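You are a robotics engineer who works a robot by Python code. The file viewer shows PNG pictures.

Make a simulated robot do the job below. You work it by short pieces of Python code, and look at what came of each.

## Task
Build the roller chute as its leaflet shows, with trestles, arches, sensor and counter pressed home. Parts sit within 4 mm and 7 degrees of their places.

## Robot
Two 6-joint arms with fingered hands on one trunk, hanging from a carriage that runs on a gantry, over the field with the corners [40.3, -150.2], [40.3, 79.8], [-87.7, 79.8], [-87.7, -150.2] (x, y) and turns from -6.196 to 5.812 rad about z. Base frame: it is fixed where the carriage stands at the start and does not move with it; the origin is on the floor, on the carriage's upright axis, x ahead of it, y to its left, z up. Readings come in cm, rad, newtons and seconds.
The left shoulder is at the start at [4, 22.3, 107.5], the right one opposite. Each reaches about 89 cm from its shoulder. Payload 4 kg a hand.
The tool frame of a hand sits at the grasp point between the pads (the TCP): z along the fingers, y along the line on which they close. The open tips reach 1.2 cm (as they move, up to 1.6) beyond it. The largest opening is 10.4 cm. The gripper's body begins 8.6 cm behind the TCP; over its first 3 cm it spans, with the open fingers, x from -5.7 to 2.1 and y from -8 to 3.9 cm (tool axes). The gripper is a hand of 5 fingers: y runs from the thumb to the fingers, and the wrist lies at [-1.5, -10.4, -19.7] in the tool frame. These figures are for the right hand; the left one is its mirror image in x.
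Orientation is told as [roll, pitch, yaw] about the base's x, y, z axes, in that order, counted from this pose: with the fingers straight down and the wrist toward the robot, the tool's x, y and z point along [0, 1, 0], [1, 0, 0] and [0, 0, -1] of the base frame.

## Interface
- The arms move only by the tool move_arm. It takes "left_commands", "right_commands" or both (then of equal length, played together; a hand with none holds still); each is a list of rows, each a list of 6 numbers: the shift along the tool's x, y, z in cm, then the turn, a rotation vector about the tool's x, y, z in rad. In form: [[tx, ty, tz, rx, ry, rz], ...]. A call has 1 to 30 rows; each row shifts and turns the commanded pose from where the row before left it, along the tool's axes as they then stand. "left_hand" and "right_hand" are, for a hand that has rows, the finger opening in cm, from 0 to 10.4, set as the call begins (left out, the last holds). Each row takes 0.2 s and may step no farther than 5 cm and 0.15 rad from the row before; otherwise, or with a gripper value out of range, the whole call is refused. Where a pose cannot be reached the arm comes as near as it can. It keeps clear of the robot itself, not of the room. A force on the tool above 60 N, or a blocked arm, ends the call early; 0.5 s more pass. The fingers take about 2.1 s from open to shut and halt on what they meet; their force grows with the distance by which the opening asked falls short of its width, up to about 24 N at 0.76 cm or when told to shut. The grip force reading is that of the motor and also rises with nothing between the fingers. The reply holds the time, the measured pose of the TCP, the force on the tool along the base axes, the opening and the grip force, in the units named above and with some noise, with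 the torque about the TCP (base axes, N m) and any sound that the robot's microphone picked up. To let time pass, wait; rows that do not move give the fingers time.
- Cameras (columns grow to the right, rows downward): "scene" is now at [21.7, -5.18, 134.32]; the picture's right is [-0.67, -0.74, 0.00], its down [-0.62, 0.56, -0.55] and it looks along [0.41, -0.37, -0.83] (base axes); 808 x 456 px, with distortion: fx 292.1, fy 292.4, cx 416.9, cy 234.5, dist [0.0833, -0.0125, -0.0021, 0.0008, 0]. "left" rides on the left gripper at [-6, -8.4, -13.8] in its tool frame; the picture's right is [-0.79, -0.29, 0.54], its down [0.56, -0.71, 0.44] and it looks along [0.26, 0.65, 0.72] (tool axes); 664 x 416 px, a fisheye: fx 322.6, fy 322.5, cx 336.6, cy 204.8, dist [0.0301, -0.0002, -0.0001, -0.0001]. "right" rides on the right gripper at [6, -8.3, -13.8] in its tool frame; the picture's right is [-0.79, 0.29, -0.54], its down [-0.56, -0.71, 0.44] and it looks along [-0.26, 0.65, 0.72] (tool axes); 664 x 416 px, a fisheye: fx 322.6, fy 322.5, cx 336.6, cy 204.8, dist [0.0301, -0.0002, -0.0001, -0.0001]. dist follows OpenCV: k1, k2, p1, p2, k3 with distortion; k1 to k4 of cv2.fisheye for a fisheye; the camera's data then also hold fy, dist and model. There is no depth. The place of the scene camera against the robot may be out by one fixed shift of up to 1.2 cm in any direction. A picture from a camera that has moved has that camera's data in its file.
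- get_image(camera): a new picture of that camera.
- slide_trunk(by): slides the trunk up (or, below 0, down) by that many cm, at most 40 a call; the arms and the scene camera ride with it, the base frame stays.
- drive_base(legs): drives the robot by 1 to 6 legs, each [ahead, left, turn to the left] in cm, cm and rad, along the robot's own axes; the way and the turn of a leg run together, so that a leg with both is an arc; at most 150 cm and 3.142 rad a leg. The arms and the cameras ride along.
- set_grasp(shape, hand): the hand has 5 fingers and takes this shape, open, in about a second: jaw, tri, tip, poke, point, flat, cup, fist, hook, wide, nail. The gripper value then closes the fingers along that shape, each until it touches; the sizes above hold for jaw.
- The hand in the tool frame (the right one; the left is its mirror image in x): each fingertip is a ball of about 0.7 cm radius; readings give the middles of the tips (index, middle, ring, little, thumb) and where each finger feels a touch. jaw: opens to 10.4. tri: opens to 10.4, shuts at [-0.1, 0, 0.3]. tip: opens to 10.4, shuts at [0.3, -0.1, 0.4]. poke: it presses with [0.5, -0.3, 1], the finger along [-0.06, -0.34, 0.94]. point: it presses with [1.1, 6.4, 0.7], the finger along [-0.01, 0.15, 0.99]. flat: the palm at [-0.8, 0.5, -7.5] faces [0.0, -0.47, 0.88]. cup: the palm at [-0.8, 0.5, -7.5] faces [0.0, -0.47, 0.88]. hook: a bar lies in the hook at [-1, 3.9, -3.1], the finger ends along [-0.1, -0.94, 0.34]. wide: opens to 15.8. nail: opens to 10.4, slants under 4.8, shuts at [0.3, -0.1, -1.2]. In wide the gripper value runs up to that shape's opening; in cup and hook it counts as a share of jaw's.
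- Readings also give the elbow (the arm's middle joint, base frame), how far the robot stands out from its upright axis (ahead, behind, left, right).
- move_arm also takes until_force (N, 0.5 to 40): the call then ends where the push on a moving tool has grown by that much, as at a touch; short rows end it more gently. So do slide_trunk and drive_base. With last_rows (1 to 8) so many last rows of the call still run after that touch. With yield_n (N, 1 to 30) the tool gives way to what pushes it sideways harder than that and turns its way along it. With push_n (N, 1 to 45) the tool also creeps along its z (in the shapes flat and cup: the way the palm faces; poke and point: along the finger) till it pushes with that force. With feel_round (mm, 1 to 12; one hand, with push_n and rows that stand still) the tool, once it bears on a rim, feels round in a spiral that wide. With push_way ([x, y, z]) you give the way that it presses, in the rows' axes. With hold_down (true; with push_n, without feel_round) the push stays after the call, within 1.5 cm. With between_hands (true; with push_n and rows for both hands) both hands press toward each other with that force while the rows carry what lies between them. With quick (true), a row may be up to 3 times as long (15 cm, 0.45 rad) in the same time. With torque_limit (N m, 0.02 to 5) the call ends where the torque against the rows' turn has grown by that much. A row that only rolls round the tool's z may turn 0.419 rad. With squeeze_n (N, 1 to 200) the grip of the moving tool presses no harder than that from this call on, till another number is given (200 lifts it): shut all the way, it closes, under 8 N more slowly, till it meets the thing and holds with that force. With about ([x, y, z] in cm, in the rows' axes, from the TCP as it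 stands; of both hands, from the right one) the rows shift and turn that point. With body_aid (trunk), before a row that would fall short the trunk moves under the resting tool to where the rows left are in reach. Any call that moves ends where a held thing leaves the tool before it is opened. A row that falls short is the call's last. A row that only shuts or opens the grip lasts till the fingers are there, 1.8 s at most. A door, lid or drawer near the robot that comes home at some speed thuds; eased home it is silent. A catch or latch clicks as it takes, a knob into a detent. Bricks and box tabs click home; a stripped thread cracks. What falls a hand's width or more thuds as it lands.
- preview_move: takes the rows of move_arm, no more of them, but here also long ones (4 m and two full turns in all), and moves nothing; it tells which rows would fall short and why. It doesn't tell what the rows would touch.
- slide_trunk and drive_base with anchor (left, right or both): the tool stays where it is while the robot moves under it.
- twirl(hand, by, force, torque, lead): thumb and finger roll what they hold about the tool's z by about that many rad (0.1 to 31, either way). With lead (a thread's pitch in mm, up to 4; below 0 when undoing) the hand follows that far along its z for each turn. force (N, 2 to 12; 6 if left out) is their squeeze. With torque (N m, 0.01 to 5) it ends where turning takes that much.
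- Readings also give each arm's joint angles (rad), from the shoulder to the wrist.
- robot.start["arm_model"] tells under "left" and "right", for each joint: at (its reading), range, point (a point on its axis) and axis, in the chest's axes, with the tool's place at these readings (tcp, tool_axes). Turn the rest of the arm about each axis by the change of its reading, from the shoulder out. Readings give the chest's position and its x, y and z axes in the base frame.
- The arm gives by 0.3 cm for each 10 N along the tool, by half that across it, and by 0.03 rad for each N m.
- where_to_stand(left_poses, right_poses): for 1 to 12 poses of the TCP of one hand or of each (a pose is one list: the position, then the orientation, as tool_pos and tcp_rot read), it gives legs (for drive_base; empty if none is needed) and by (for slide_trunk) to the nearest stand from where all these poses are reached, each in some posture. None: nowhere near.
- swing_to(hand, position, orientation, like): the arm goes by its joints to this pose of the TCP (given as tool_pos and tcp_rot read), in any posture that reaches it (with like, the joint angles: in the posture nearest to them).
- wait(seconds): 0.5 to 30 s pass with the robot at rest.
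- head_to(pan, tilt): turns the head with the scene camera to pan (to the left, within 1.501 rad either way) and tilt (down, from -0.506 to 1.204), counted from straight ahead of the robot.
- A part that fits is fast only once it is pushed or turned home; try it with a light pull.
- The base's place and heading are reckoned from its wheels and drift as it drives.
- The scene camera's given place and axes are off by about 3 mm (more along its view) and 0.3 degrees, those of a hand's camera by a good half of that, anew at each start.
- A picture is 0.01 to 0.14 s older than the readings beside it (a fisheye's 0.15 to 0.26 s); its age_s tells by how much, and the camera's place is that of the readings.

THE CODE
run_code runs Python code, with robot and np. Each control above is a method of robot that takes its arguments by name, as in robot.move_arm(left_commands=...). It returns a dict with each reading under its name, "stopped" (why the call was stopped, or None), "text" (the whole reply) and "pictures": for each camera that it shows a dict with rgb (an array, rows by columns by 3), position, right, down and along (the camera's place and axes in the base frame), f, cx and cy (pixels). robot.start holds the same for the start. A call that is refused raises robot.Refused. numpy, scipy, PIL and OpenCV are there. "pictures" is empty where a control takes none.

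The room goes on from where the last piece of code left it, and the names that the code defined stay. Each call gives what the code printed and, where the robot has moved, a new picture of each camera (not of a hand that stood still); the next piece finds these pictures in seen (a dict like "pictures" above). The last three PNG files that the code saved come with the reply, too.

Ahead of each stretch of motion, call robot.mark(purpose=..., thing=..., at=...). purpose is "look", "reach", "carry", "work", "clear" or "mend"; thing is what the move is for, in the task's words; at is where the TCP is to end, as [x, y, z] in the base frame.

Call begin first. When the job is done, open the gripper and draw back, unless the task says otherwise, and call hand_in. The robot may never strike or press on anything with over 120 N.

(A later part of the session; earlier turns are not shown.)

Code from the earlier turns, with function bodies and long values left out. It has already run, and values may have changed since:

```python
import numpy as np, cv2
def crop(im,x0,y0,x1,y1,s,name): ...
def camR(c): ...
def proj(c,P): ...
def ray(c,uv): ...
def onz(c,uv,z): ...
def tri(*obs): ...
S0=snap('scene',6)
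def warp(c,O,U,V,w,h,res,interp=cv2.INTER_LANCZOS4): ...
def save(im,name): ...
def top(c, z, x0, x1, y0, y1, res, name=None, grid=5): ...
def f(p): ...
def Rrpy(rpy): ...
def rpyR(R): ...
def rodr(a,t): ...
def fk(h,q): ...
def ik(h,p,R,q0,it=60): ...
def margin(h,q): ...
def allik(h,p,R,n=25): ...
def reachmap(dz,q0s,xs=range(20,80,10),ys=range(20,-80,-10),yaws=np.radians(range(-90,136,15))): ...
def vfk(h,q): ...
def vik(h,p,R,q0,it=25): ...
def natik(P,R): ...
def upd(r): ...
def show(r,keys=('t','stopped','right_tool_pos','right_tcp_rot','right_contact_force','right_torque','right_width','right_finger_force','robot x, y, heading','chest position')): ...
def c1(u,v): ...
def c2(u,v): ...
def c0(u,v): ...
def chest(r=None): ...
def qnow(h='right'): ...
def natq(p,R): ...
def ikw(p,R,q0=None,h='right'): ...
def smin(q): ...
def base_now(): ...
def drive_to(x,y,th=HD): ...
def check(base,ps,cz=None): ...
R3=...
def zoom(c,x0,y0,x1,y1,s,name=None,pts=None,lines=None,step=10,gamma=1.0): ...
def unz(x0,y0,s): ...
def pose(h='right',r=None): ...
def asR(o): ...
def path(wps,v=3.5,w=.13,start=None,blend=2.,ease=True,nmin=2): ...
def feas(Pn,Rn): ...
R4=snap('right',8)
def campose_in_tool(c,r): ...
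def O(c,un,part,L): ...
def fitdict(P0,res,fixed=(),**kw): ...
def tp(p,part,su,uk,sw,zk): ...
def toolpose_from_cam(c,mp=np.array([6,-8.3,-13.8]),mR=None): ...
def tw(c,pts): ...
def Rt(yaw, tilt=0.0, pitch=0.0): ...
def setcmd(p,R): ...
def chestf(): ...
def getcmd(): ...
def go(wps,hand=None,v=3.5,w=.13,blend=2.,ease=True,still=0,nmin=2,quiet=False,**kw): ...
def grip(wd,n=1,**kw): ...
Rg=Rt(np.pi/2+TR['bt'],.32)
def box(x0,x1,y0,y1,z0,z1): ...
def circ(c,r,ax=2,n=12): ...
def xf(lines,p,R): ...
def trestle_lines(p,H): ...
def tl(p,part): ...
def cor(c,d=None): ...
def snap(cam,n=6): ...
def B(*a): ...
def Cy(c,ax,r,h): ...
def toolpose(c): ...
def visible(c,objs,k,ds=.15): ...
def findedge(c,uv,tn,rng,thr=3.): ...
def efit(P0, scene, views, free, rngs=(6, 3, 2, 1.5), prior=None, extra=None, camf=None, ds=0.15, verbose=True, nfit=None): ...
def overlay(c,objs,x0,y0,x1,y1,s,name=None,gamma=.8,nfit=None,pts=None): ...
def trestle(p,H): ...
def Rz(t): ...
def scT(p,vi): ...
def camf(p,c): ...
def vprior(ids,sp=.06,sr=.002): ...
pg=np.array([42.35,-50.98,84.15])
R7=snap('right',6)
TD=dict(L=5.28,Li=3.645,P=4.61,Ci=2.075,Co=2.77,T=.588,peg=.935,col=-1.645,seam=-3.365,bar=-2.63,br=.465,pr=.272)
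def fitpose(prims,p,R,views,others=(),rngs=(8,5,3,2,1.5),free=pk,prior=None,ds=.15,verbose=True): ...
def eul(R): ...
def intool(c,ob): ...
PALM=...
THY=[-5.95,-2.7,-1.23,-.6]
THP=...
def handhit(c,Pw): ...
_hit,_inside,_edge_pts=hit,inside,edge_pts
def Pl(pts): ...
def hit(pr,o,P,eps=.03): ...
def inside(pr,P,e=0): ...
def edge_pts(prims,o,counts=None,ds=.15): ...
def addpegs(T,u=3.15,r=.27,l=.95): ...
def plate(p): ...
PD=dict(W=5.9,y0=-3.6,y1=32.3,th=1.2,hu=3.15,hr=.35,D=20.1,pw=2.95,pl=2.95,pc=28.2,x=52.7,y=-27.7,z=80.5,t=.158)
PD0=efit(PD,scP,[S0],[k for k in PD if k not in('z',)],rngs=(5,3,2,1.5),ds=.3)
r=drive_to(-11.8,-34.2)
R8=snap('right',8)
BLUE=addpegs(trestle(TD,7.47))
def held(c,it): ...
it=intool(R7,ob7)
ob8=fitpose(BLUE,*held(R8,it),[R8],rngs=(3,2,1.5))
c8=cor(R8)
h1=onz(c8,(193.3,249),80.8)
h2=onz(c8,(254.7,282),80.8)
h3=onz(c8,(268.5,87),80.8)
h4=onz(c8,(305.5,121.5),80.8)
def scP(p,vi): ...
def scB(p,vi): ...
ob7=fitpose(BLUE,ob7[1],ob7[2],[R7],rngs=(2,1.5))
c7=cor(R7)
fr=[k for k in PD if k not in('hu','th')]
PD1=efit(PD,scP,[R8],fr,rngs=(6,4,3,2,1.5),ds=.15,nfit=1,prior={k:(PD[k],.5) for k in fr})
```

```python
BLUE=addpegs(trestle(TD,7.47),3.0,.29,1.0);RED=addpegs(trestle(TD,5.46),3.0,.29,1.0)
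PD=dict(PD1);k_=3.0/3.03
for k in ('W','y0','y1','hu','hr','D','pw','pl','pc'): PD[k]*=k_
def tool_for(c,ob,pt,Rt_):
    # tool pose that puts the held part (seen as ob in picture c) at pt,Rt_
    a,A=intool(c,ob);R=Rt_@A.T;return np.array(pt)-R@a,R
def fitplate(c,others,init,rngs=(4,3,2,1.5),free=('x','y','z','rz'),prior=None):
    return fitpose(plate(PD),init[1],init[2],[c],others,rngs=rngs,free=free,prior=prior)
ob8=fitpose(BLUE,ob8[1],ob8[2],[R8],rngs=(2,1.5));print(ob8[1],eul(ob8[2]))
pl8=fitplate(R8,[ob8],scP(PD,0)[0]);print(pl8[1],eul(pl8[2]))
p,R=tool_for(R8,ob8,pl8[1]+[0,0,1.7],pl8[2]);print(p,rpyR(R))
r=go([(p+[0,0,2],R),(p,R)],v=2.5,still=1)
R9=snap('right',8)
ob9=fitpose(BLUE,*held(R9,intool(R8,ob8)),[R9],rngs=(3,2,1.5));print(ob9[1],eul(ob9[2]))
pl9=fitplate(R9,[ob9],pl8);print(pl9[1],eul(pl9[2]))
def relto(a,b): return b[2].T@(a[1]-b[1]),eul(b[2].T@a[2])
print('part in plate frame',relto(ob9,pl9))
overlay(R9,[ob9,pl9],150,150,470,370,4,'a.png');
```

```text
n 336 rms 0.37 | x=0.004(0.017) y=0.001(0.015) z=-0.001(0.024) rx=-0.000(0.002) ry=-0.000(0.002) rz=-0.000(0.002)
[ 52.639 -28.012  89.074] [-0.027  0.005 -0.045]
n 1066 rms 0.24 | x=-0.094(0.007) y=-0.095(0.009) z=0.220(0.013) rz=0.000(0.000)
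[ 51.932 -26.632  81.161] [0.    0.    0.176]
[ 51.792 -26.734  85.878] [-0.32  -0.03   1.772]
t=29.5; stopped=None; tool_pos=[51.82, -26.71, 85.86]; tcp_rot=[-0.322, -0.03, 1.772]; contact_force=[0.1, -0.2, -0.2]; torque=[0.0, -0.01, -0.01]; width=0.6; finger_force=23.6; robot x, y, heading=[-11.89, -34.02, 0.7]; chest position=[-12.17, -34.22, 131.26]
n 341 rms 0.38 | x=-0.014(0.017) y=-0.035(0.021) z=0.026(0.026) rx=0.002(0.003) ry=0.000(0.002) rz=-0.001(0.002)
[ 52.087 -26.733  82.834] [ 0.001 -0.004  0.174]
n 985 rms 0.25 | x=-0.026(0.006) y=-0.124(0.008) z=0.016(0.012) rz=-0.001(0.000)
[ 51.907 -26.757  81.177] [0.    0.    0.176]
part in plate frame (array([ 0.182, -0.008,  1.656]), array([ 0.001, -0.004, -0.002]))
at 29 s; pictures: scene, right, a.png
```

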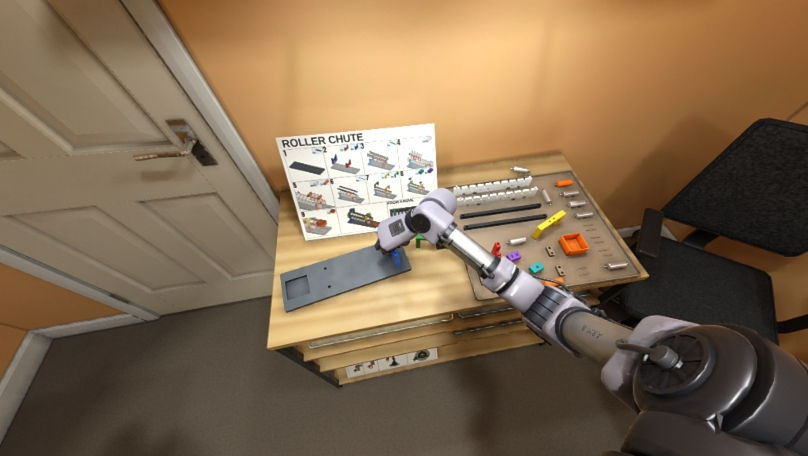

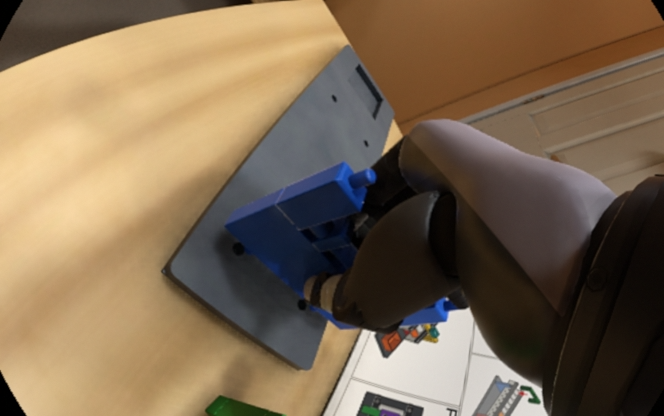

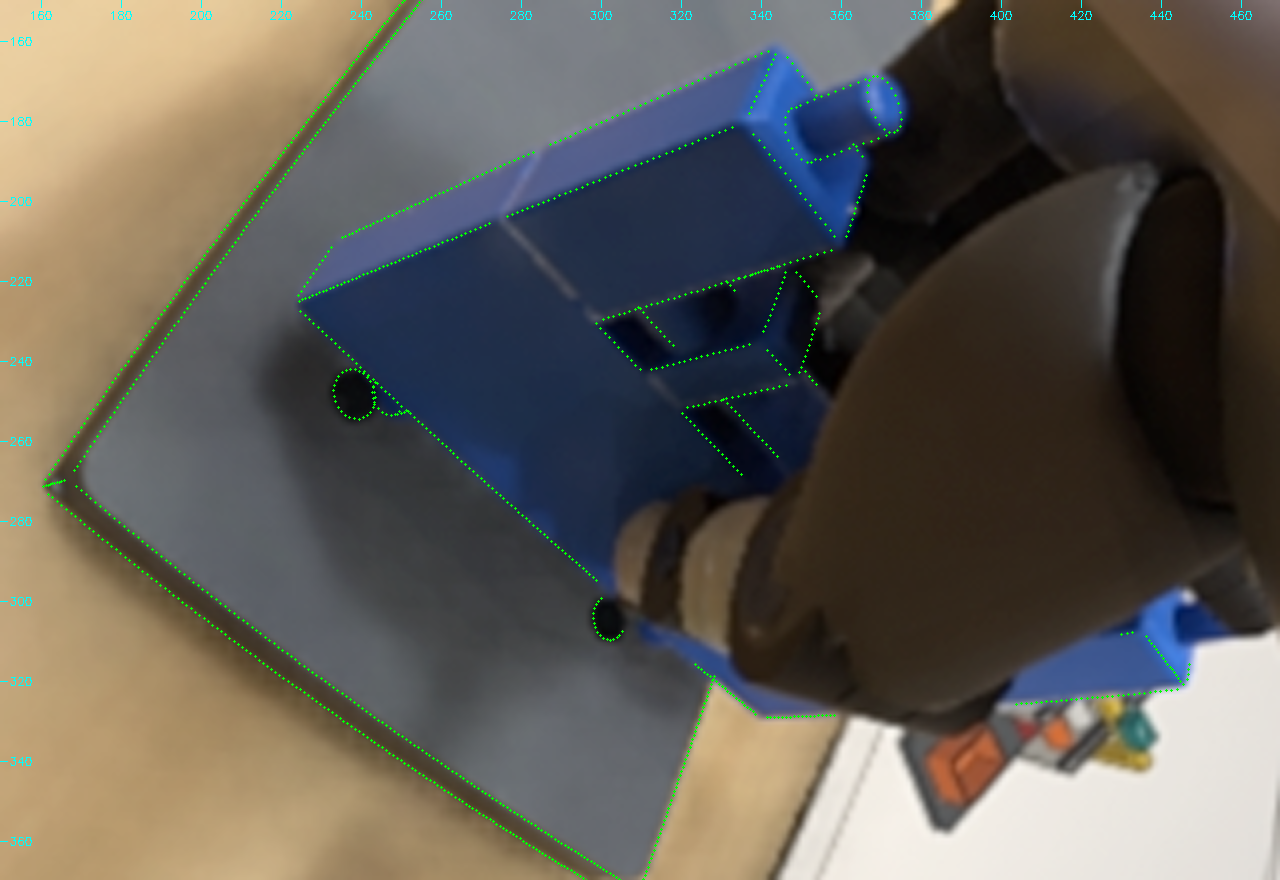

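```python
def corrected(c,ob,pt,Rt_):
    # commanded tool pose that moves the part from where it is seen to pt,Rt_
    p0,R0_=getcmd();D=Rt_@ob[2].T;return np.array(pt)+D@(p0-ob[1]),D@R0_
p,R=corrected(R9,ob9,pl9[1]+[0,0,1.3],pl9[2])
r=go([(p,R)],nmin=1,ease=False)
robot.mark(purpose='work',thing='blue trestle',at=(p-[0,0,1.3]).tolist())
r=go([(p-[0,0,1.4],R)],v=.25,until_force=6,ease=False)
print(r['text'][r['text'].find('right_tool'):])
R10=snap('right',8)
ob10=fitpose(BLUE,*held(R10,intool(R9,ob9)),[R10],rngs=(3,2,1.5))
pl10=fitplate(R10,[ob10],pl9);print(pl10[1],eul(pl10[2]))
print('part in plate frame',relto(ob10,pl10))
zoom(R10,150,150,470,370,4,'a.png',gamma=.6);
```

```text
t=29.9; stopped=None; tool_pos=[51.62, -26.93, 85.48]; tcp_rot=[-0.322, -0.03, 1.772]; contact_force=[-0.4, 1.0, -0.9]; torque=[0.01, 0.0, 0.04]; width=0.6; finger_force=24.0; robot x, y, heading=[-11.89, -34.03, 0.7]; chest position=[-12.19, -34.23, 131.26]
t=31.6; stopped=None; tool_pos=[51.67, -26.72, 84.19]; tcp_rot=[-0.319, -0.027, 1.771]; contact_force=[-0.5, 2.3, 2.9]; torque=[0.03, 0.03, 0.04]; width=0.6; finger_force=24.2; robot x, y, heading=[-11.89, -34.03, 0.7]; chest position=[-12.11, -34.07, 131.26]
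right_tool_pos: [51.67, -26.72, 84.19]
right_tcp_rot: [-0.319, -0.027, 1.771]
right_contact_force: [-0.5, 2.3, 2.9]
right_torque: [0.03, 0.03, 0.04]
right_width: 0.6
right_finger_force: 24.2
right_shape: tri
right_fingertips: [[0.55, 0.85, 0.4], [-0.99, 0.83, 0.24], [-2.67, -0.41, -6.63], [-4.26, -0.73, -7.05], [-0.03, -1.21, 0.23]]
right_touch: [[0.63, 0.43, 0.3], [-1.02, 0.4, 0.23], -, -, [-0.03, -0.82, 0.34]]
right_joint angles: [0.175, 0.442, 0.0, 1.637, 0.902, -1.218, -1.173]
right_elbow: [20.89, -54.49, 101.02]
right joints allow a turn about the tool's z of: [4.014, -1.92]
trunk travel left (down, up): [-64.6, 15.4]
robot x, y, heading: [-11.89, -34.03, 0.7]
stands out: [66.9, 9.4, 48.7, 48.0]
chest position: [-12.11, -34.07, 131.26]
chest axes: [[0.7636, 0.6457, 0.0003], [-0.6457, 0.7636, 0.0001], [-0.0001, -0.0002, 1.0]]
head pan, tilt: [-0.899, 0.981]
n 325 rms 0.37 | x=-0.003(0.016) y=0.079(0.021) z=-0.010(0.028) rx=0.022(0.003) ry=0.005(0.002) rz=0.002(0.002)
n 941 rms 0.24 | x=-0.101(0.006) y=0.038(0.008) z=-0.119(0.012) rz=0.001(0.000)
[ 51.805 -26.719  81.059] [0.    0.    0.177]
part in plate frame (array([-0.01 , -0.017,  0.026]), array([0.023, 0.002, 0.   ]))
at 32 s; pictures: scene, right, a.png
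```

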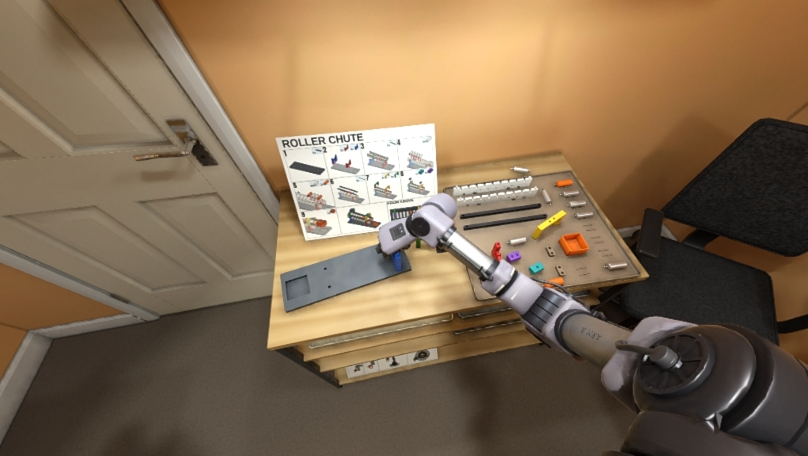

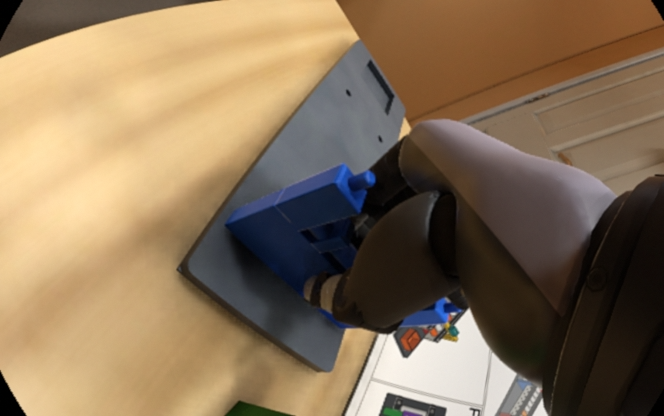

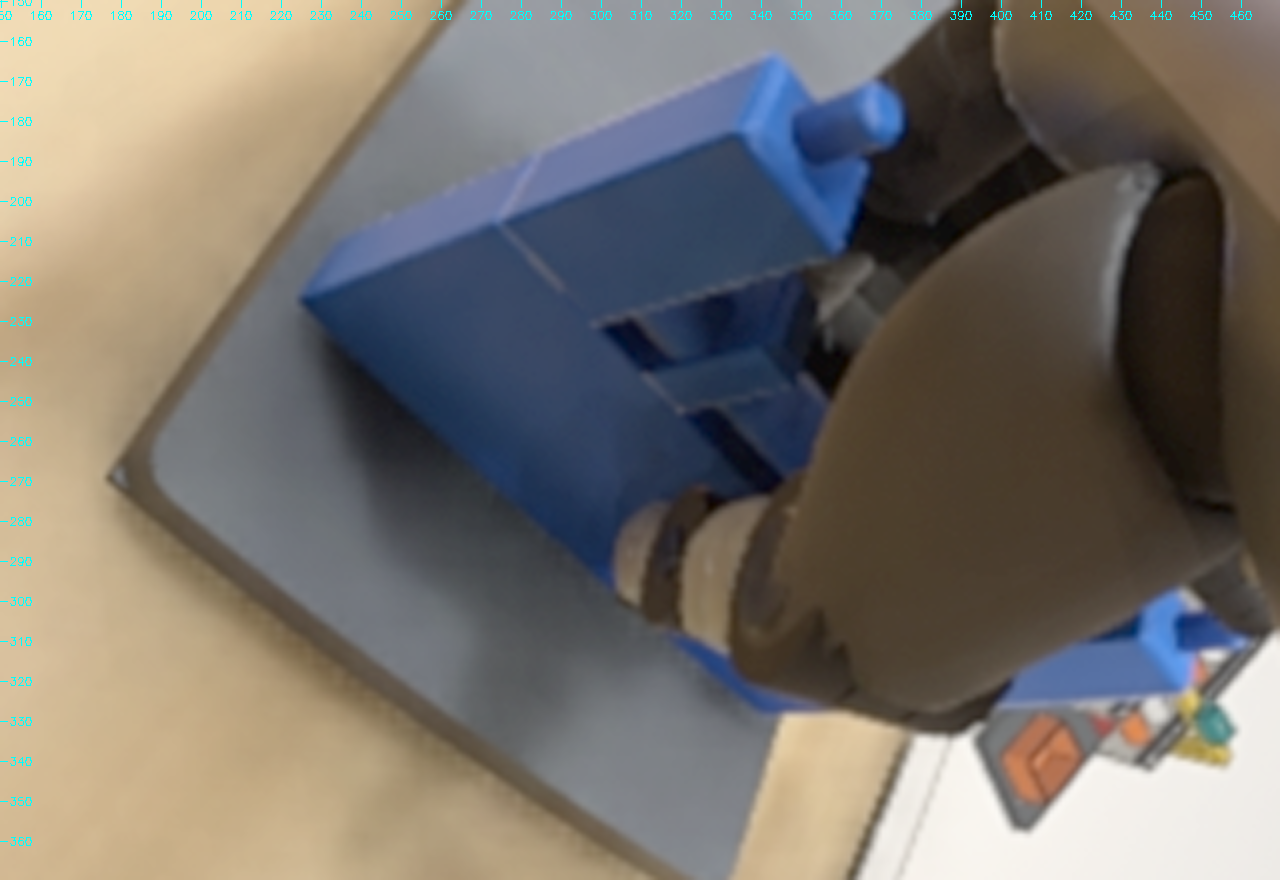

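```python
def rt(r): 
    t=r['text'];print('\n'.join(l for l in t.split('\n') if not l.startswith(('left','trunk','robot x','stands','chest','head','right_elbow','right joints','right_shape','right_joint'))))
p,R=getcmd()
r=go([(p+[-.02,.1,-.2],R),(p+[-.02,.1,-1.0],R)],v=.15,until_force=18,ease=False,quiet=True,blend=0);rt(r)
R11=snap('right',8)
ob11=fitpose(BLUE,*held(R11,intool(R10,ob10)),[R11],rngs=(6,3,2,1.5))
pl11=fitplate(R11,[ob11],pl10);print(pl11[1],eul(pl11[2]))
print('part in plate frame',relto(ob11,pl11))
```

```text
t: 33.7
right_tool_pos: [51.61, -26.71, 84.18]
right_tcp_rot: [-0.319, -0.027, 1.771]
right_contact_force: [-1.8, 1.0, 3.1]
right_torque: [0.03, 0.0, 0.01]
right_width: 0.64
right_finger_force: 24.2
right_fingertips: [[0.55, 0.85, 0.4], [-0.99, 0.83, 0.24], [-2.67, -0.41, -6.63], [-4.26, -0.73, -7.05], [-0.11, -1.34, 0.2]]
right_touch: [[0.59, 0.39, 0.26], [-1.01, 0.33, 0.33], -, -, [-0.12, -0.85, 0.24]]
heard: snap
stopped in row 7 (right hand): the force on the tool changed by as much as was asked; the commanded pose now lies on the row's line, as far along as the tool got
n 325 rms 0.38 | x=-0.004(0.017) y=-0.072(0.021) z=0.091(0.027) rx=-0.011(0.003) ry=-0.004(0.002) rz=-0.001(0.003)
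n 940 rms 0.24 | x=0.076(0.006) y=0.088(0.008) z=0.228(0.012) rz=-0.001(0.000)
[ 51.881 -26.632  81.287] [0.    0.    0.176]
part in plate frame (array([-0.008, -0.024,  0.085]), array([ 0.01 , -0.001, -0.   ]))
at 34 s; pictures: scene
```

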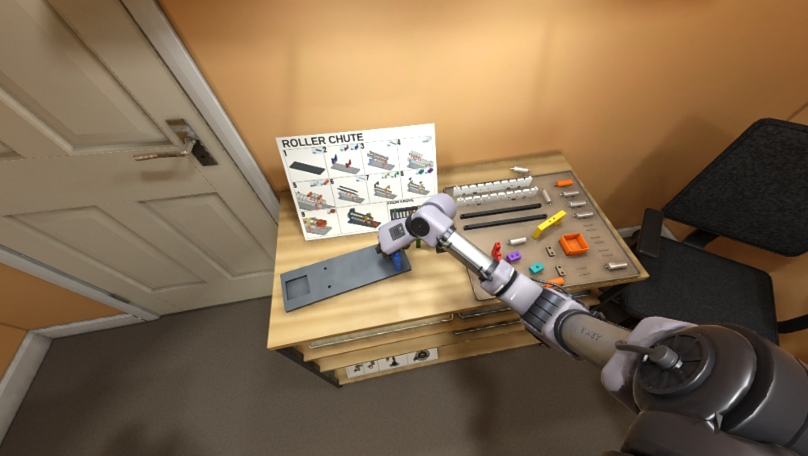

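```python
PLW=pl11
p,R=getcmd()
robot.mark(purpose='clear',thing='blue trestle',at=(p+[0,0,6.5]).tolist())
r=grip(3.8)
r=go([(p+[0,0,4.5],R),(p+[0,0,6.5],Rt(1.66,.32))],v=3)
R12=snap('right',6)
robot.mark(purpose='reach',thing='red trestle',at=[42.3,-56,82.9])
def drive_by(dx,dy):
    bx,by,bt=base_now();r=drive_to(bx+dx,by+dy,bt);setcmd(*pose());show(r);return r
r=drive_by(42.3-p[0],-57-p[1])
R13=snap('right',8);S13=snap('scene',3)
def stand(prims,p,yaw,views,others=(),rngs=(10,7,5,3,2,1.5),zsd=None):
    return fitpose(prims,p,Rz(yaw),views,others,rngs=rngs,free=('x','y','z','rz'),prior={'z':(0,zsd)} if zsd else None)
o13=stand(RED[:-2],[42.32,-55.98,81.25],-.012,[R13],rngs=(14,10,7,5,3,2,1.5));print(o13[1],eul(o13[2]))
overlay(R13,[o13],130,150,430,390,4,'a.png');
pl12=fitplate(R12,[ob11],pl11);o12=fitpose(BLUE[:-2],ob11[1],ob11[2],[R12]);print(relto(o12,pl12))
```

```text
t=36.2; stopped=None; tool_pos=[51.61, -26.73, 84.18]; tcp_rot=[-0.318, -0.03, 1.771]; contact_force=[1.1, -1.0, -0.2]; torque=[-0.01, 0.0, 0.02]; width=3.98; finger_force=0.1; robot x, y, heading=[-11.89, -34.02, 0.7]; chest position=[-12.12, -34.08, 131.25]
[[0.8, 2.56, 0.43], [-1.0, 2.49, 0.34], [-2.58, -0.68, -5.61], [-4.17, -1.01, -6.23], [-0.17, -2.68, 0.21]] []
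t=37.5; stopped=None; tool_pos=[51.62, -26.67, 90.56]; tcp_rot=[-0.322, -0.003, 1.665]; contact_force=[0.6, 0.1, -0.1]; torque=[0.01, -0.03, -0.01]; width=3.97; finger_force=0.1; robot x, y, heading=[-11.89, -34.03, 0.7]; chest position=[-12.11, -34.08, 131.25]
t=39.8; stopped=None; tool_pos=[42.31, -57.12, 90.53]; tcp_rot=[-0.321, -0.004, 1.66]; contact_force=[0.1, 0.8, 0.0]; torque=[0.02, -0.01, 0.0]; width=3.97; finger_force=0.0; robot x, y, heading=[-21.55, -64.18, 0.704]; chest position=[-21.25, -64.3, 131.24]
n 448 rms 0.41 | x=0.093(0.017) y=-0.090(0.025) z=-0.094(0.048) rz=-0.004(0.003)
[ 42.413 -56.07   81.156] [ 0.     0.    -0.016]
n 1069 rms 0.24 | x=0.087(0.007) y=-0.079(0.008) z=-0.182(0.013) rz=-0.000(0.000)
n 400 rms 0.40 | x=0.068(0.026) y=-0.069(0.023) z=-0.209(0.050) rx=-0.007(0.002) ry=0.005(0.003) rz=-0.001(0.002)
(array([-0.024, -0.011,  0.058]), array([ 0.004,  0.005, -0.001]))
at 40 s; pictures: scene, right, left, a.png
```

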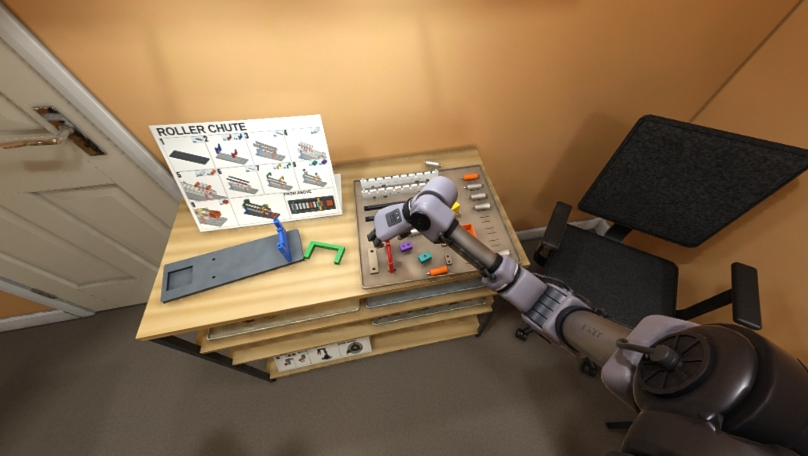

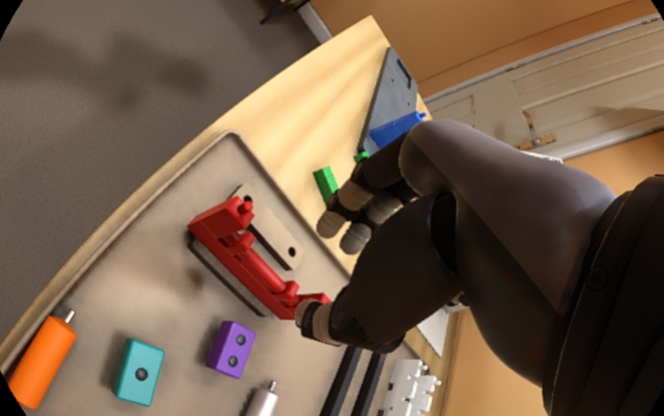

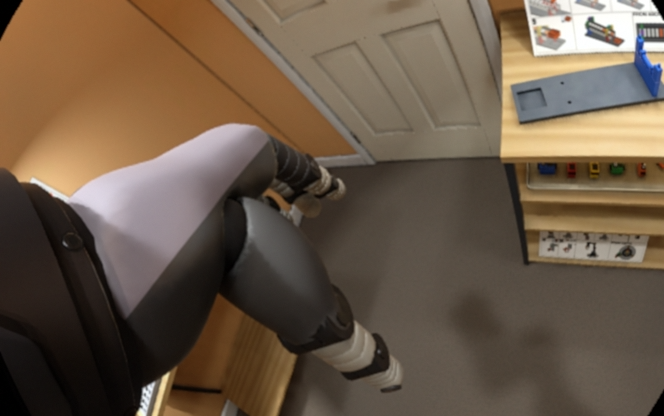

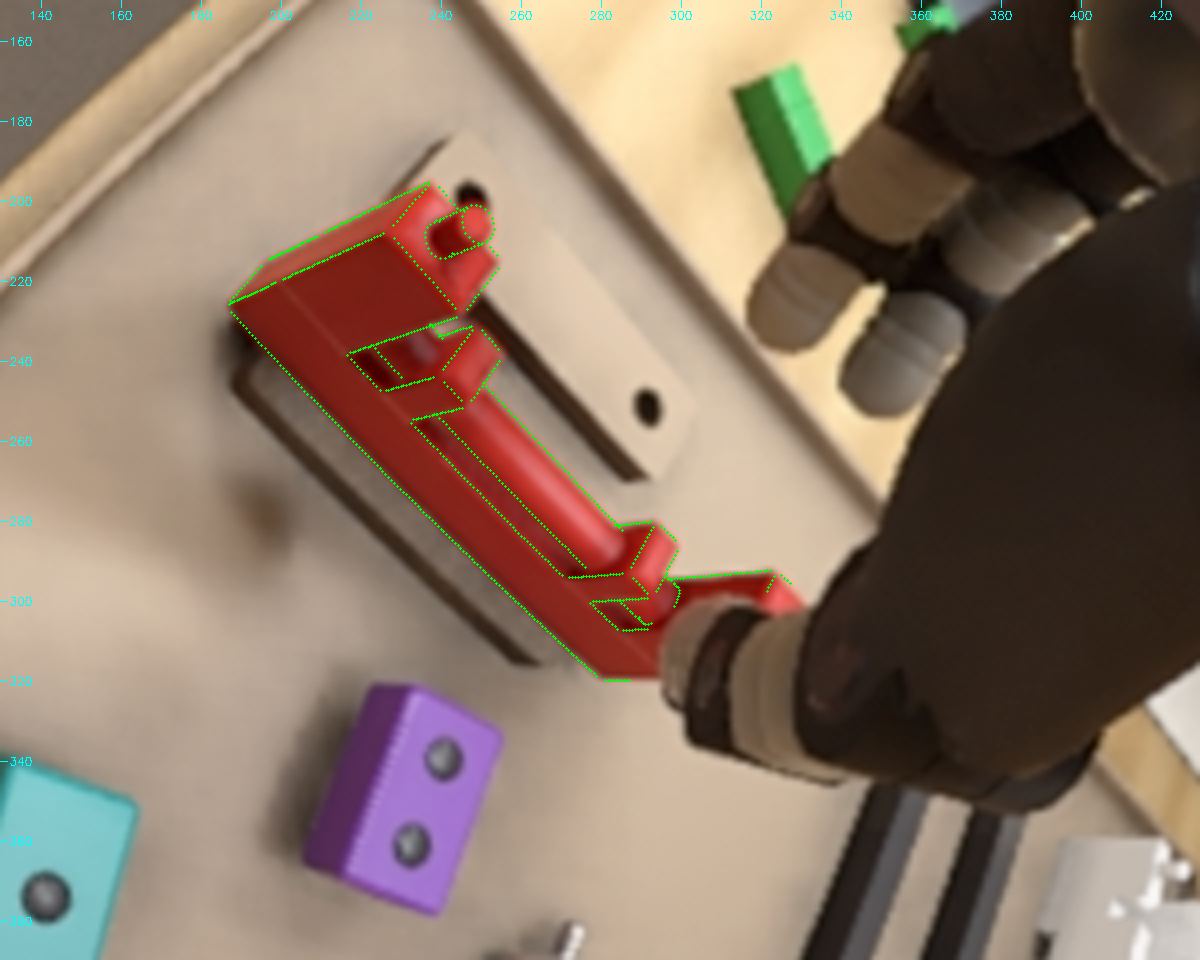

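```python
u13=unz(130,150,4);u3b=unz(85,265,6);u4a=unz(150,130,4)
for n,L in [('p1',[(R3,u3b(845,145)),(R4,u4a(342,1012)),(R13,u13(444,759))]),('p2',[(R3,u3b(841,240)),(R4,u4a(324,1088)),(R13,u13(411,845))]),('t',[(R3,u3b(497,401)),(R13,u13(46,897))])]:
    print(n,tri(*[(cor(c),uv) for c,uv in L]))
def block(p): return [B(-p['a'],p['a'],-p['b'],p['b'],0,p['h'])]
def scK(p,vi): return [(block(p),np.array([p['x'],p['y'],p['z']]),Rz(p['t']))]
c=cor(R13)
K=np.array([onz(c,u13(*uv),82.7) for uv in [(412,686),(505,740),(440,915),(345,876)]]);print(K)
PU=dict(a=1.6,b=1.0,h=1.4,x=K[:,0].mean(),y=K[:,1].mean(),z=81.3,t=np.arctan2(*(K[0]+K[1]-K[2]-K[3])[1::-1]))
PU=efit(PU,scK,[R3,R4,R13],list(PU),rngs=(4,3,2,1.5),prior={k:(v,1) for k,v in PU.items()},ds=.08)
c=cor(R3);K=np.array([onz(c,u3b(*uv),82.7) for uv in [(420,287),(555,285),(577,520),(435,525)]]);print(K)
TE=dict(PU,x=K[:,0].mean(),y=K[:,1].mean(),t=np.arctan2(*(K[0]+K[1]-K[2]-K[3])[1::-1]))
TE=efit(TE,scK,[R3,R13],list(TE),rngs=(4,3,2,1.5),prior={k:(v,1) for k,v in TE.items()},ds=.08)
overlay(R13,scK(PU,0)+scK(TE,0),90,300,290,416,6,'a.png');
```

```text
p1 (array([ 44.578, -60.423,  82.438]), array([0.2, 1.4, 1.6]))
p2 (array([ 44.857, -62.001,  82.4  ]), array([0.3, 1.5, 1.7]))
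t (array([ 39.994, -66.13 ,  82.732]), array([0.3, 0.5]))
[[ 43.264 -59.929  82.7  ]
 [ 45.38  -59.61   82.7  ]
 [ 45.902 -62.873  82.7  ]
 [ 43.964 -63.234  82.7  ]]
n 571 rms 0.38 | a=1.690(0.009) b=1.000(0.008) h=1.548(0.044) x=44.623(0.015) y=-61.336(0.012) z=81.112(0.053) t=1.771(0.006)
[[ 38.445 -64.758  82.7  ]
 [ 40.455 -64.104  82.7  ]
 [ 41.583 -67.543  82.7  ]
 [ 39.51  -68.182  82.7  ]]
n 490 rms 0.41 | a=1.664(0.007) b=0.967(0.007) h=1.825(0.072) x=40.087(0.014) y=-66.144(0.007) z=80.525(0.080) t=1.877(0.006)
at 40 s; pictures: a.png
```

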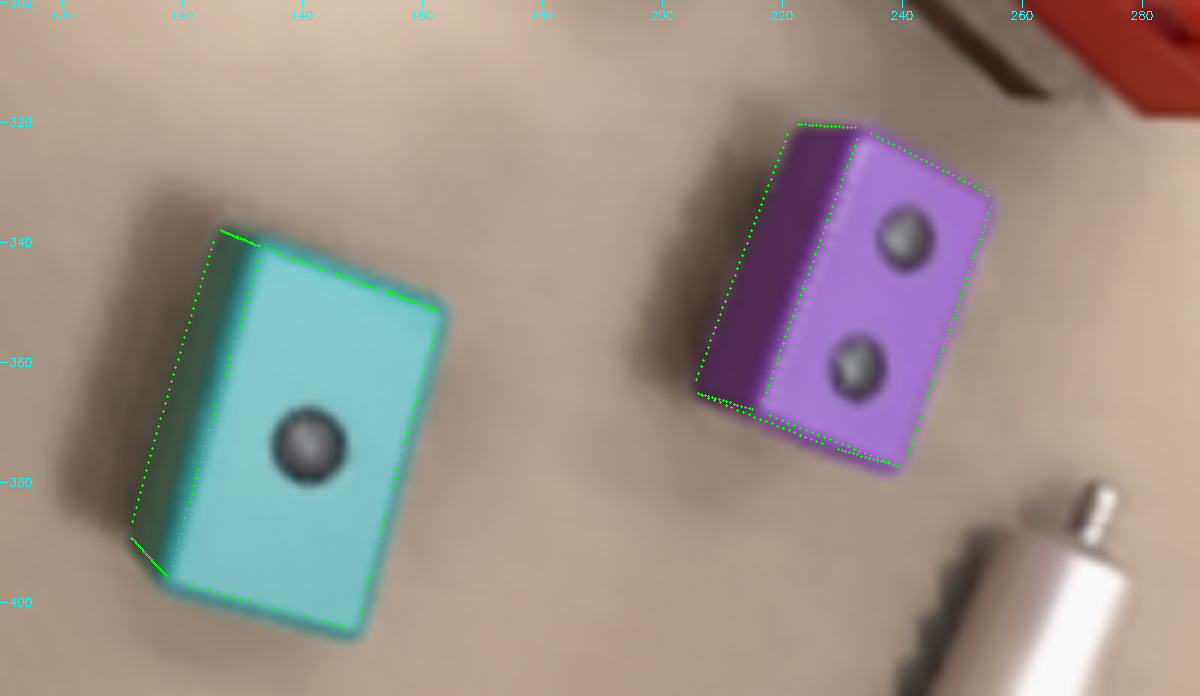

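```python
Rg=Rt(np.pi/2-.015,.32);pg=np.array([42.36,-56.0,82.8])
robot.mark(purpose='reach',thing='red trestle',at=pg.tolist())
r=go([(pg+[0,0,5],Rg),(pg+[0,0,1.5],Rg)],hand=3.0,v=2.5)
r=go([(pg,Rg)],v=.6,until_force=6,ease=False)
R14=snap('right',6)
o14=stand(RED[:-2],o13[1],-.015,[R14],rngs=(8,5,3,2,1.5));print(o14[1],eul(o14[2]),toolpose(R14)[0])
overlay(R14,[o14],160,160,480,400,4,'a.png');
```

```text
t=41.1; stopped=None; tool_pos=[42.35, -56.11, 84.18]; tcp_rot=[-0.319, 0.003, 1.561]; contact_force=[0.4, 0.8, 0.3]; torque=[0.01, 0.01, 0.02]; width=2.99; finger_force=0.0; robot x, y, heading=[-21.57, -64.23, 0.704]; chest position=[-21.41, -64.36, 131.29]
t=42.1; stopped=None; tool_pos=[42.36, -56.12, 82.73]; tcp_rot=[-0.319, 0.003, 1.561]; contact_force=[0.4, -0.6, 0.1]; torque=[0.02, 0.04, -0.01]; width=2.96; finger_force=0.1; robot x, y, heading=[-21.57, -64.23, 0.704]; chest position=[-21.42, -64.35, 131.29]
n 284 rms 0.39 | x=0.031(0.018) y=0.149(0.022) z=-0.053(0.029) rz=-0.005(0.003)
[ 42.444 -55.921  81.103] [ 0.    0.   -0.02] [ 42.444 -55.986  82.769]
at 42 s; pictures: scene, right, a.png
```

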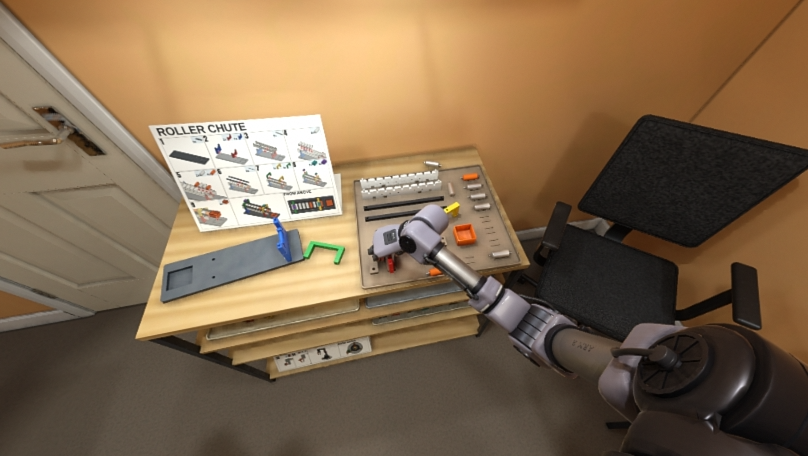

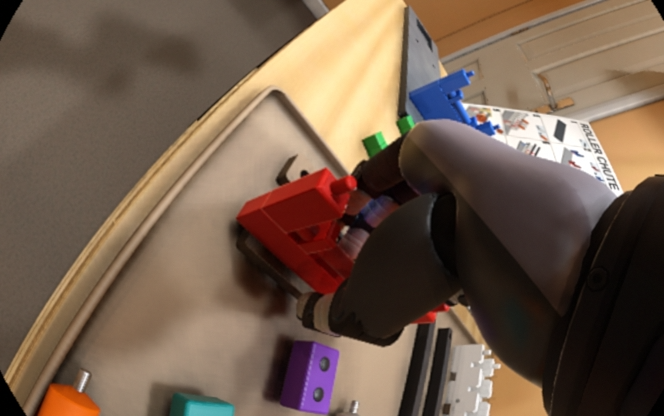

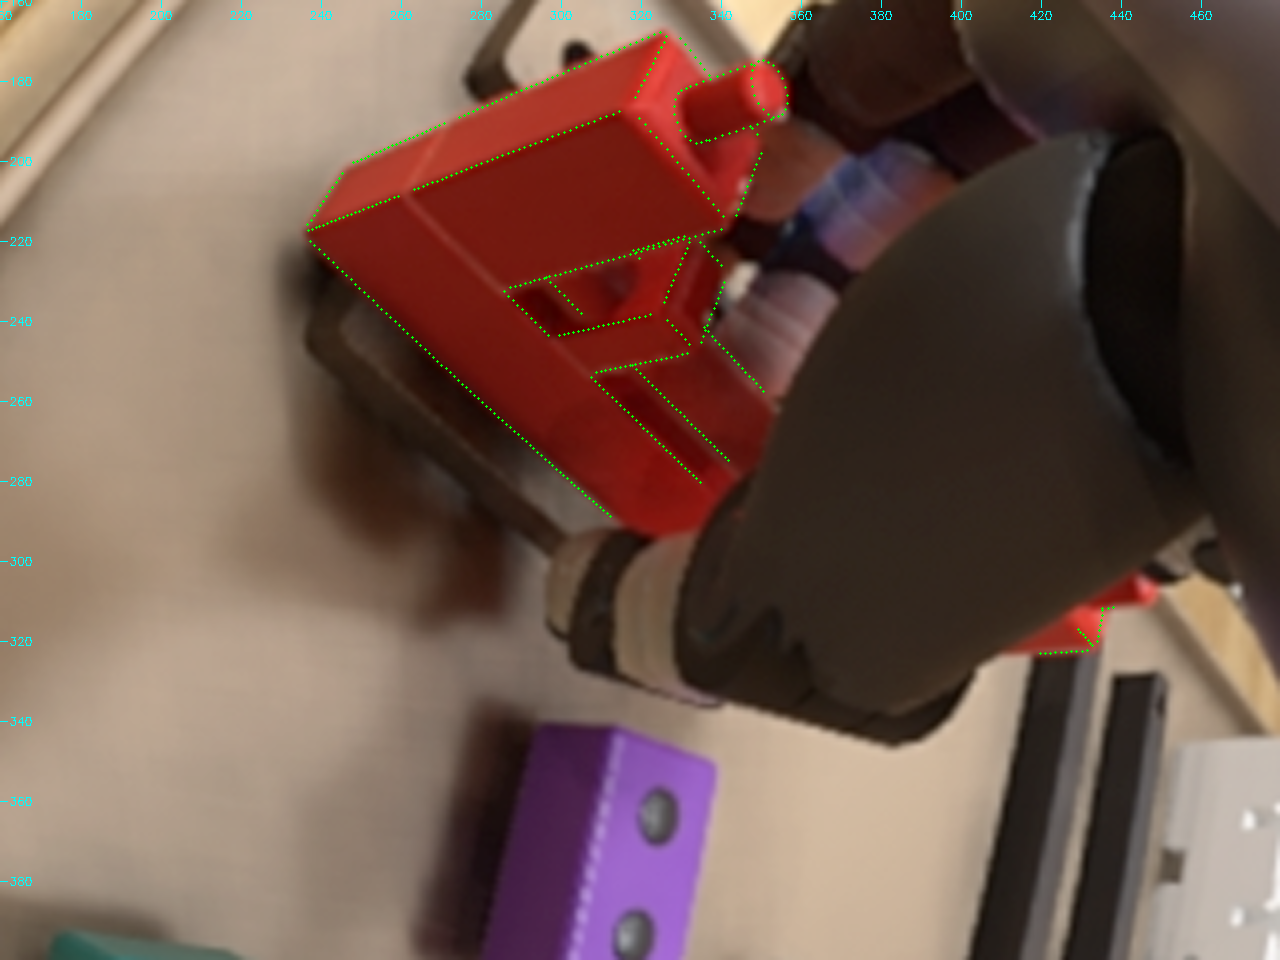

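```python
r=grip(0)
tgt=PLW[1]+PLW[2]@[0,PD['D'],0]
robot.mark(purpose='carry',thing='red trestle',at=(tgt+[0,0,1.7]).tolist())
r=go([(pg+[0,0,1.6],Rg)],v=.8,ease=False,until_force=15)
r=go([(pg+[0,0,5],Rg),(pg+[0,0,11.5],Rt(1.76,.32))],v=3)
print(r['right_fingertips'],r['right_touch'])
r=drive_by(tgt[0]-pg[0],tgt[1]-pg[1]-.5)
R15=snap('right',8)
it=intool(R14,o14);ob15=fitpose(RED,*held(R15,it),[R15],rngs=(10,7,5,3,2,1.5));print(ob15[1],eul(ob15[2]))
def blue_at(pl): return (BLUE[:-2],pl[1]+[0,0,.05],pl[2])
pl15=fitplate(R15,[ob15,blue_at(PLW)],PLW,rngs=(8,5,3,2,1.5));print(pl15[1],eul(pl15[2]))
overlay(R15,[ob15,pl15],60,100,480,416,3,'a.png');
```

```text
t=43.6; stopped=None; tool_pos=[42.22, -56.0, 82.71]; tcp_rot=[-0.319, 0.001, 1.561]; contact_force=[-0.4, 0.9, 0.1]; torque=[0.03, 0.0, 0.01]; width=0.81; finger_force=21.6; robot x, y, heading=[-21.57, -64.23, 0.704]; chest position=[-21.42, -64.34, 131.29]
[[0.6, 0.86, 0.57], [-0.98, 1.06, 0.42], [-2.54, -0.62, -5.52], [-4.17, -1.01, -6.23], [-0.02, -1.51, 0.29]] [('right_touch', [[0.7, 0.34, 0.54], [-0.99, 0.33, 0.33], None, None, [-0.01, -0.96, 0.32]])]
t=44.8; stopped=None; tool_pos=[42.55, -56.06, 84.25]; tcp_rot=[-0.319, 0.003, 1.561]; contact_force=[1.1, -0.4, -0.2]; torque=[0.01, 0.03, -0.02]; width=0.44; finger_force=23.6; robot x, y, heading=[-21.57, -64.23, 0.704]; chest position=[-21.42, -64.35, 131.29]
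t=46.2; stopped=None; tool_pos=[42.42, -56.03, 94.27]; tcp_rot=[-0.324, 0.003, 1.76]; contact_force=[0.4, 0.8, -0.8]; torque=[0.0, 0.02, 0.0]; width=0.45; finger_force=23.2; robot x, y, heading=[-21.57, -64.23, 0.704]; chest position=[-21.42, -64.35, 131.29]
[[0.63, 0.93, 0.36], [-0.95, 0.81, 0.44], [-2.64, -0.34, -6.57], [-4.3, -0.68, -7.01], [0.01, -1.28, 0.34]] [[0.6, 0.49, 0.41], [-1.02, 0.4, 0.39], None, None, [-0.01, -0.83, 0.24]]
t=49.3; stopped=None; tool_pos=[48.11, -7.74, 94.2]; tcp_rot=[-0.322, 0.004, 1.765]; contact_force=[0.7, 0.3, -0.5]; torque=[-0.01, 0.0, -0.02]; width=0.44; finger_force=24.3; robot x, y, heading=[-15.77, -16.28, 0.7]; chest position=[-15.86, -16.19, 131.32]
n 289 rms 0.41 | x=0.005(0.019) y=0.004(0.021) z=0.109(0.026) rx=-0.012(0.004) ry=-0.009(0.002) rz=-0.033(0.003)
[48.231 -7.866 92.594] [-0.015 -0.012  0.148]
n 631 rms 0.19 | x=0.176(0.010) y=-0.035(0.020) z=-0.119(0.023) rz=-0.001(0.001)
[ 52.058 -26.666  81.167] [0.    0.    0.175]
at 49 s; pictures: scene, right, left, a.png
```

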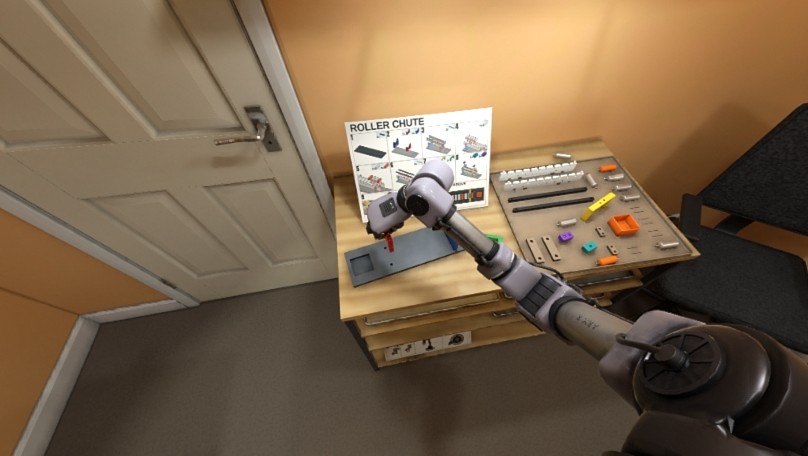

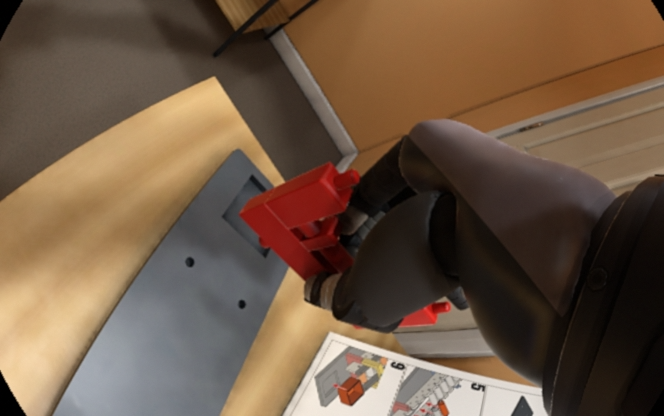

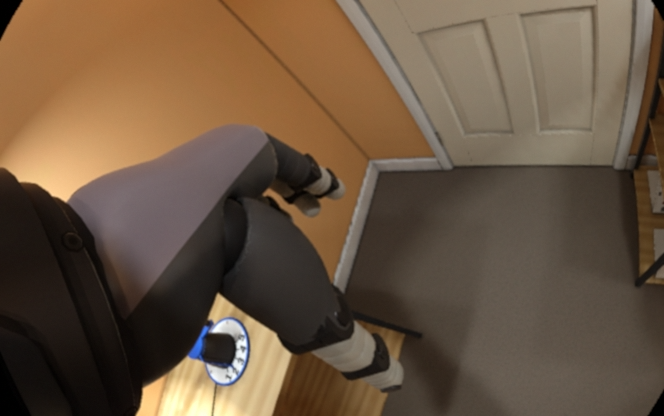

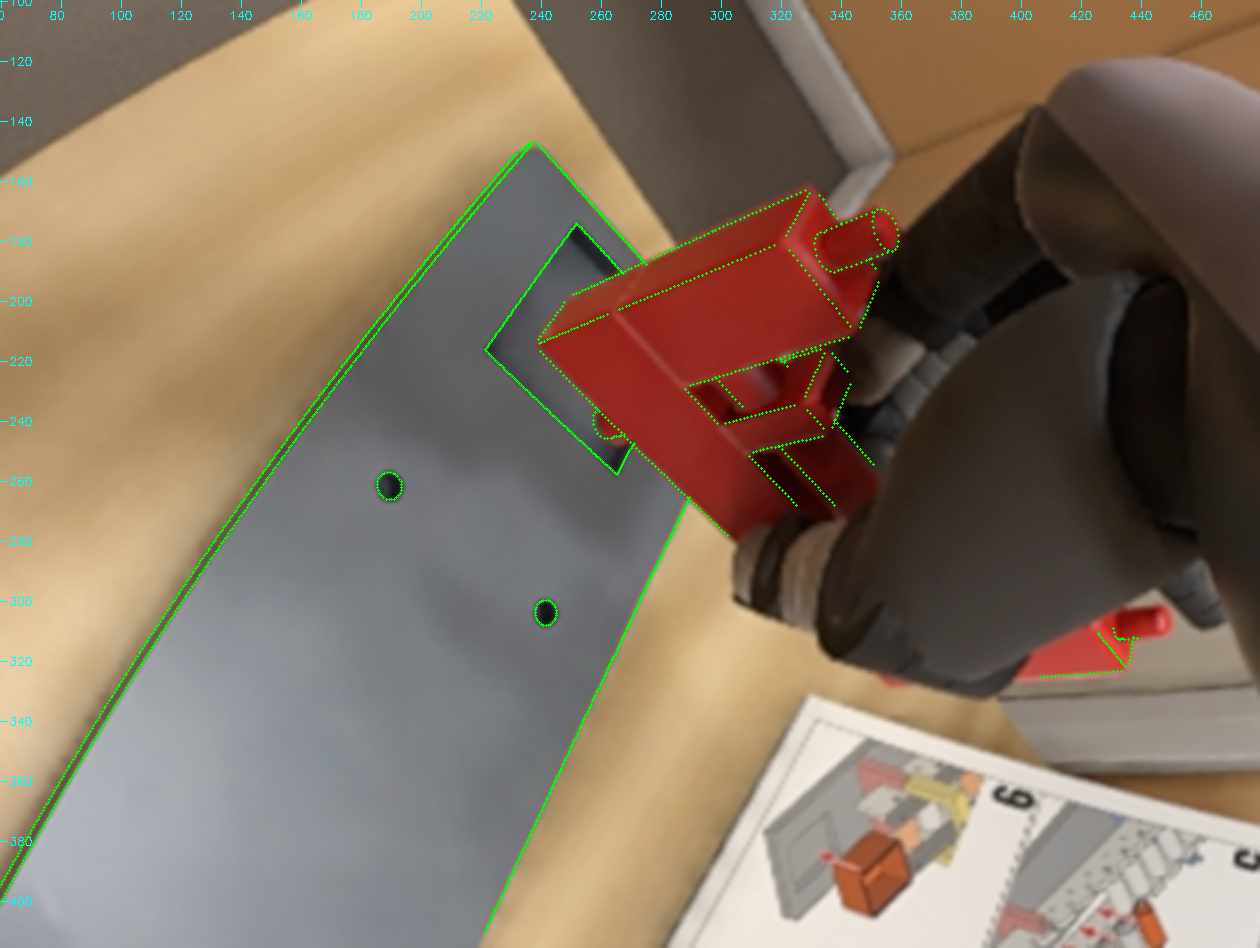

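```python
def inpl(pl,v): return pl[1]+pl[2]@np.array(v,float)
p,R=tool_for(R15,ob15,inpl(pl15,[0,PD['D'],1.7]),pl15[2])
r=go([(p+[0,0,2],R),(p,R)],v=3,still=1)
R16=snap('right',8)
ob16=fitpose(RED,*held(R16,intool(R15,ob15)),[R16],rngs=(3,2,1.5))
pl16=fitplate(R16,[ob16,blue_at(pl15)],pl15);print(pl16[1],eul(pl16[2]))
print('part in plate frame',relto(ob16,pl16),PD['D'])
overlay(R16,[ob16,pl16],170,130,470,350,4,'a.png');
```

```text
t=50.8; stopped=None; tool_pos=[48.57, -7.66, 84.42]; tcp_rot=[-0.315, -0.009, 1.791]; contact_force=[-0.1, 0.5, -0.2]; torque=[-0.03, 0.04, 0.02]; width=0.44; finger_force=23.9; robot x, y, heading=[-15.77, -16.23, 0.7]; chest position=[-15.86, -16.16, 131.32]
n 295 rms 0.40 | x=-0.006(0.017) y=-0.045(0.021) z=0.000(0.027) rx=-0.008(0.004) ry=-0.006(0.002) rz=-0.009(0.003)
n 482 rms 0.25 | x=0.077(0.010) y=0.019(0.028) z=0.025(0.017) rz=0.001(0.001)
[ 52.135 -26.647  81.192] [0.    0.    0.176]
part in plate frame (array([ 0.105, 19.324,  1.604]), array([-0.011, -0.008, -0.011])) 19.498790351768267
at 51 s; pictures: scene, right, a.png
```

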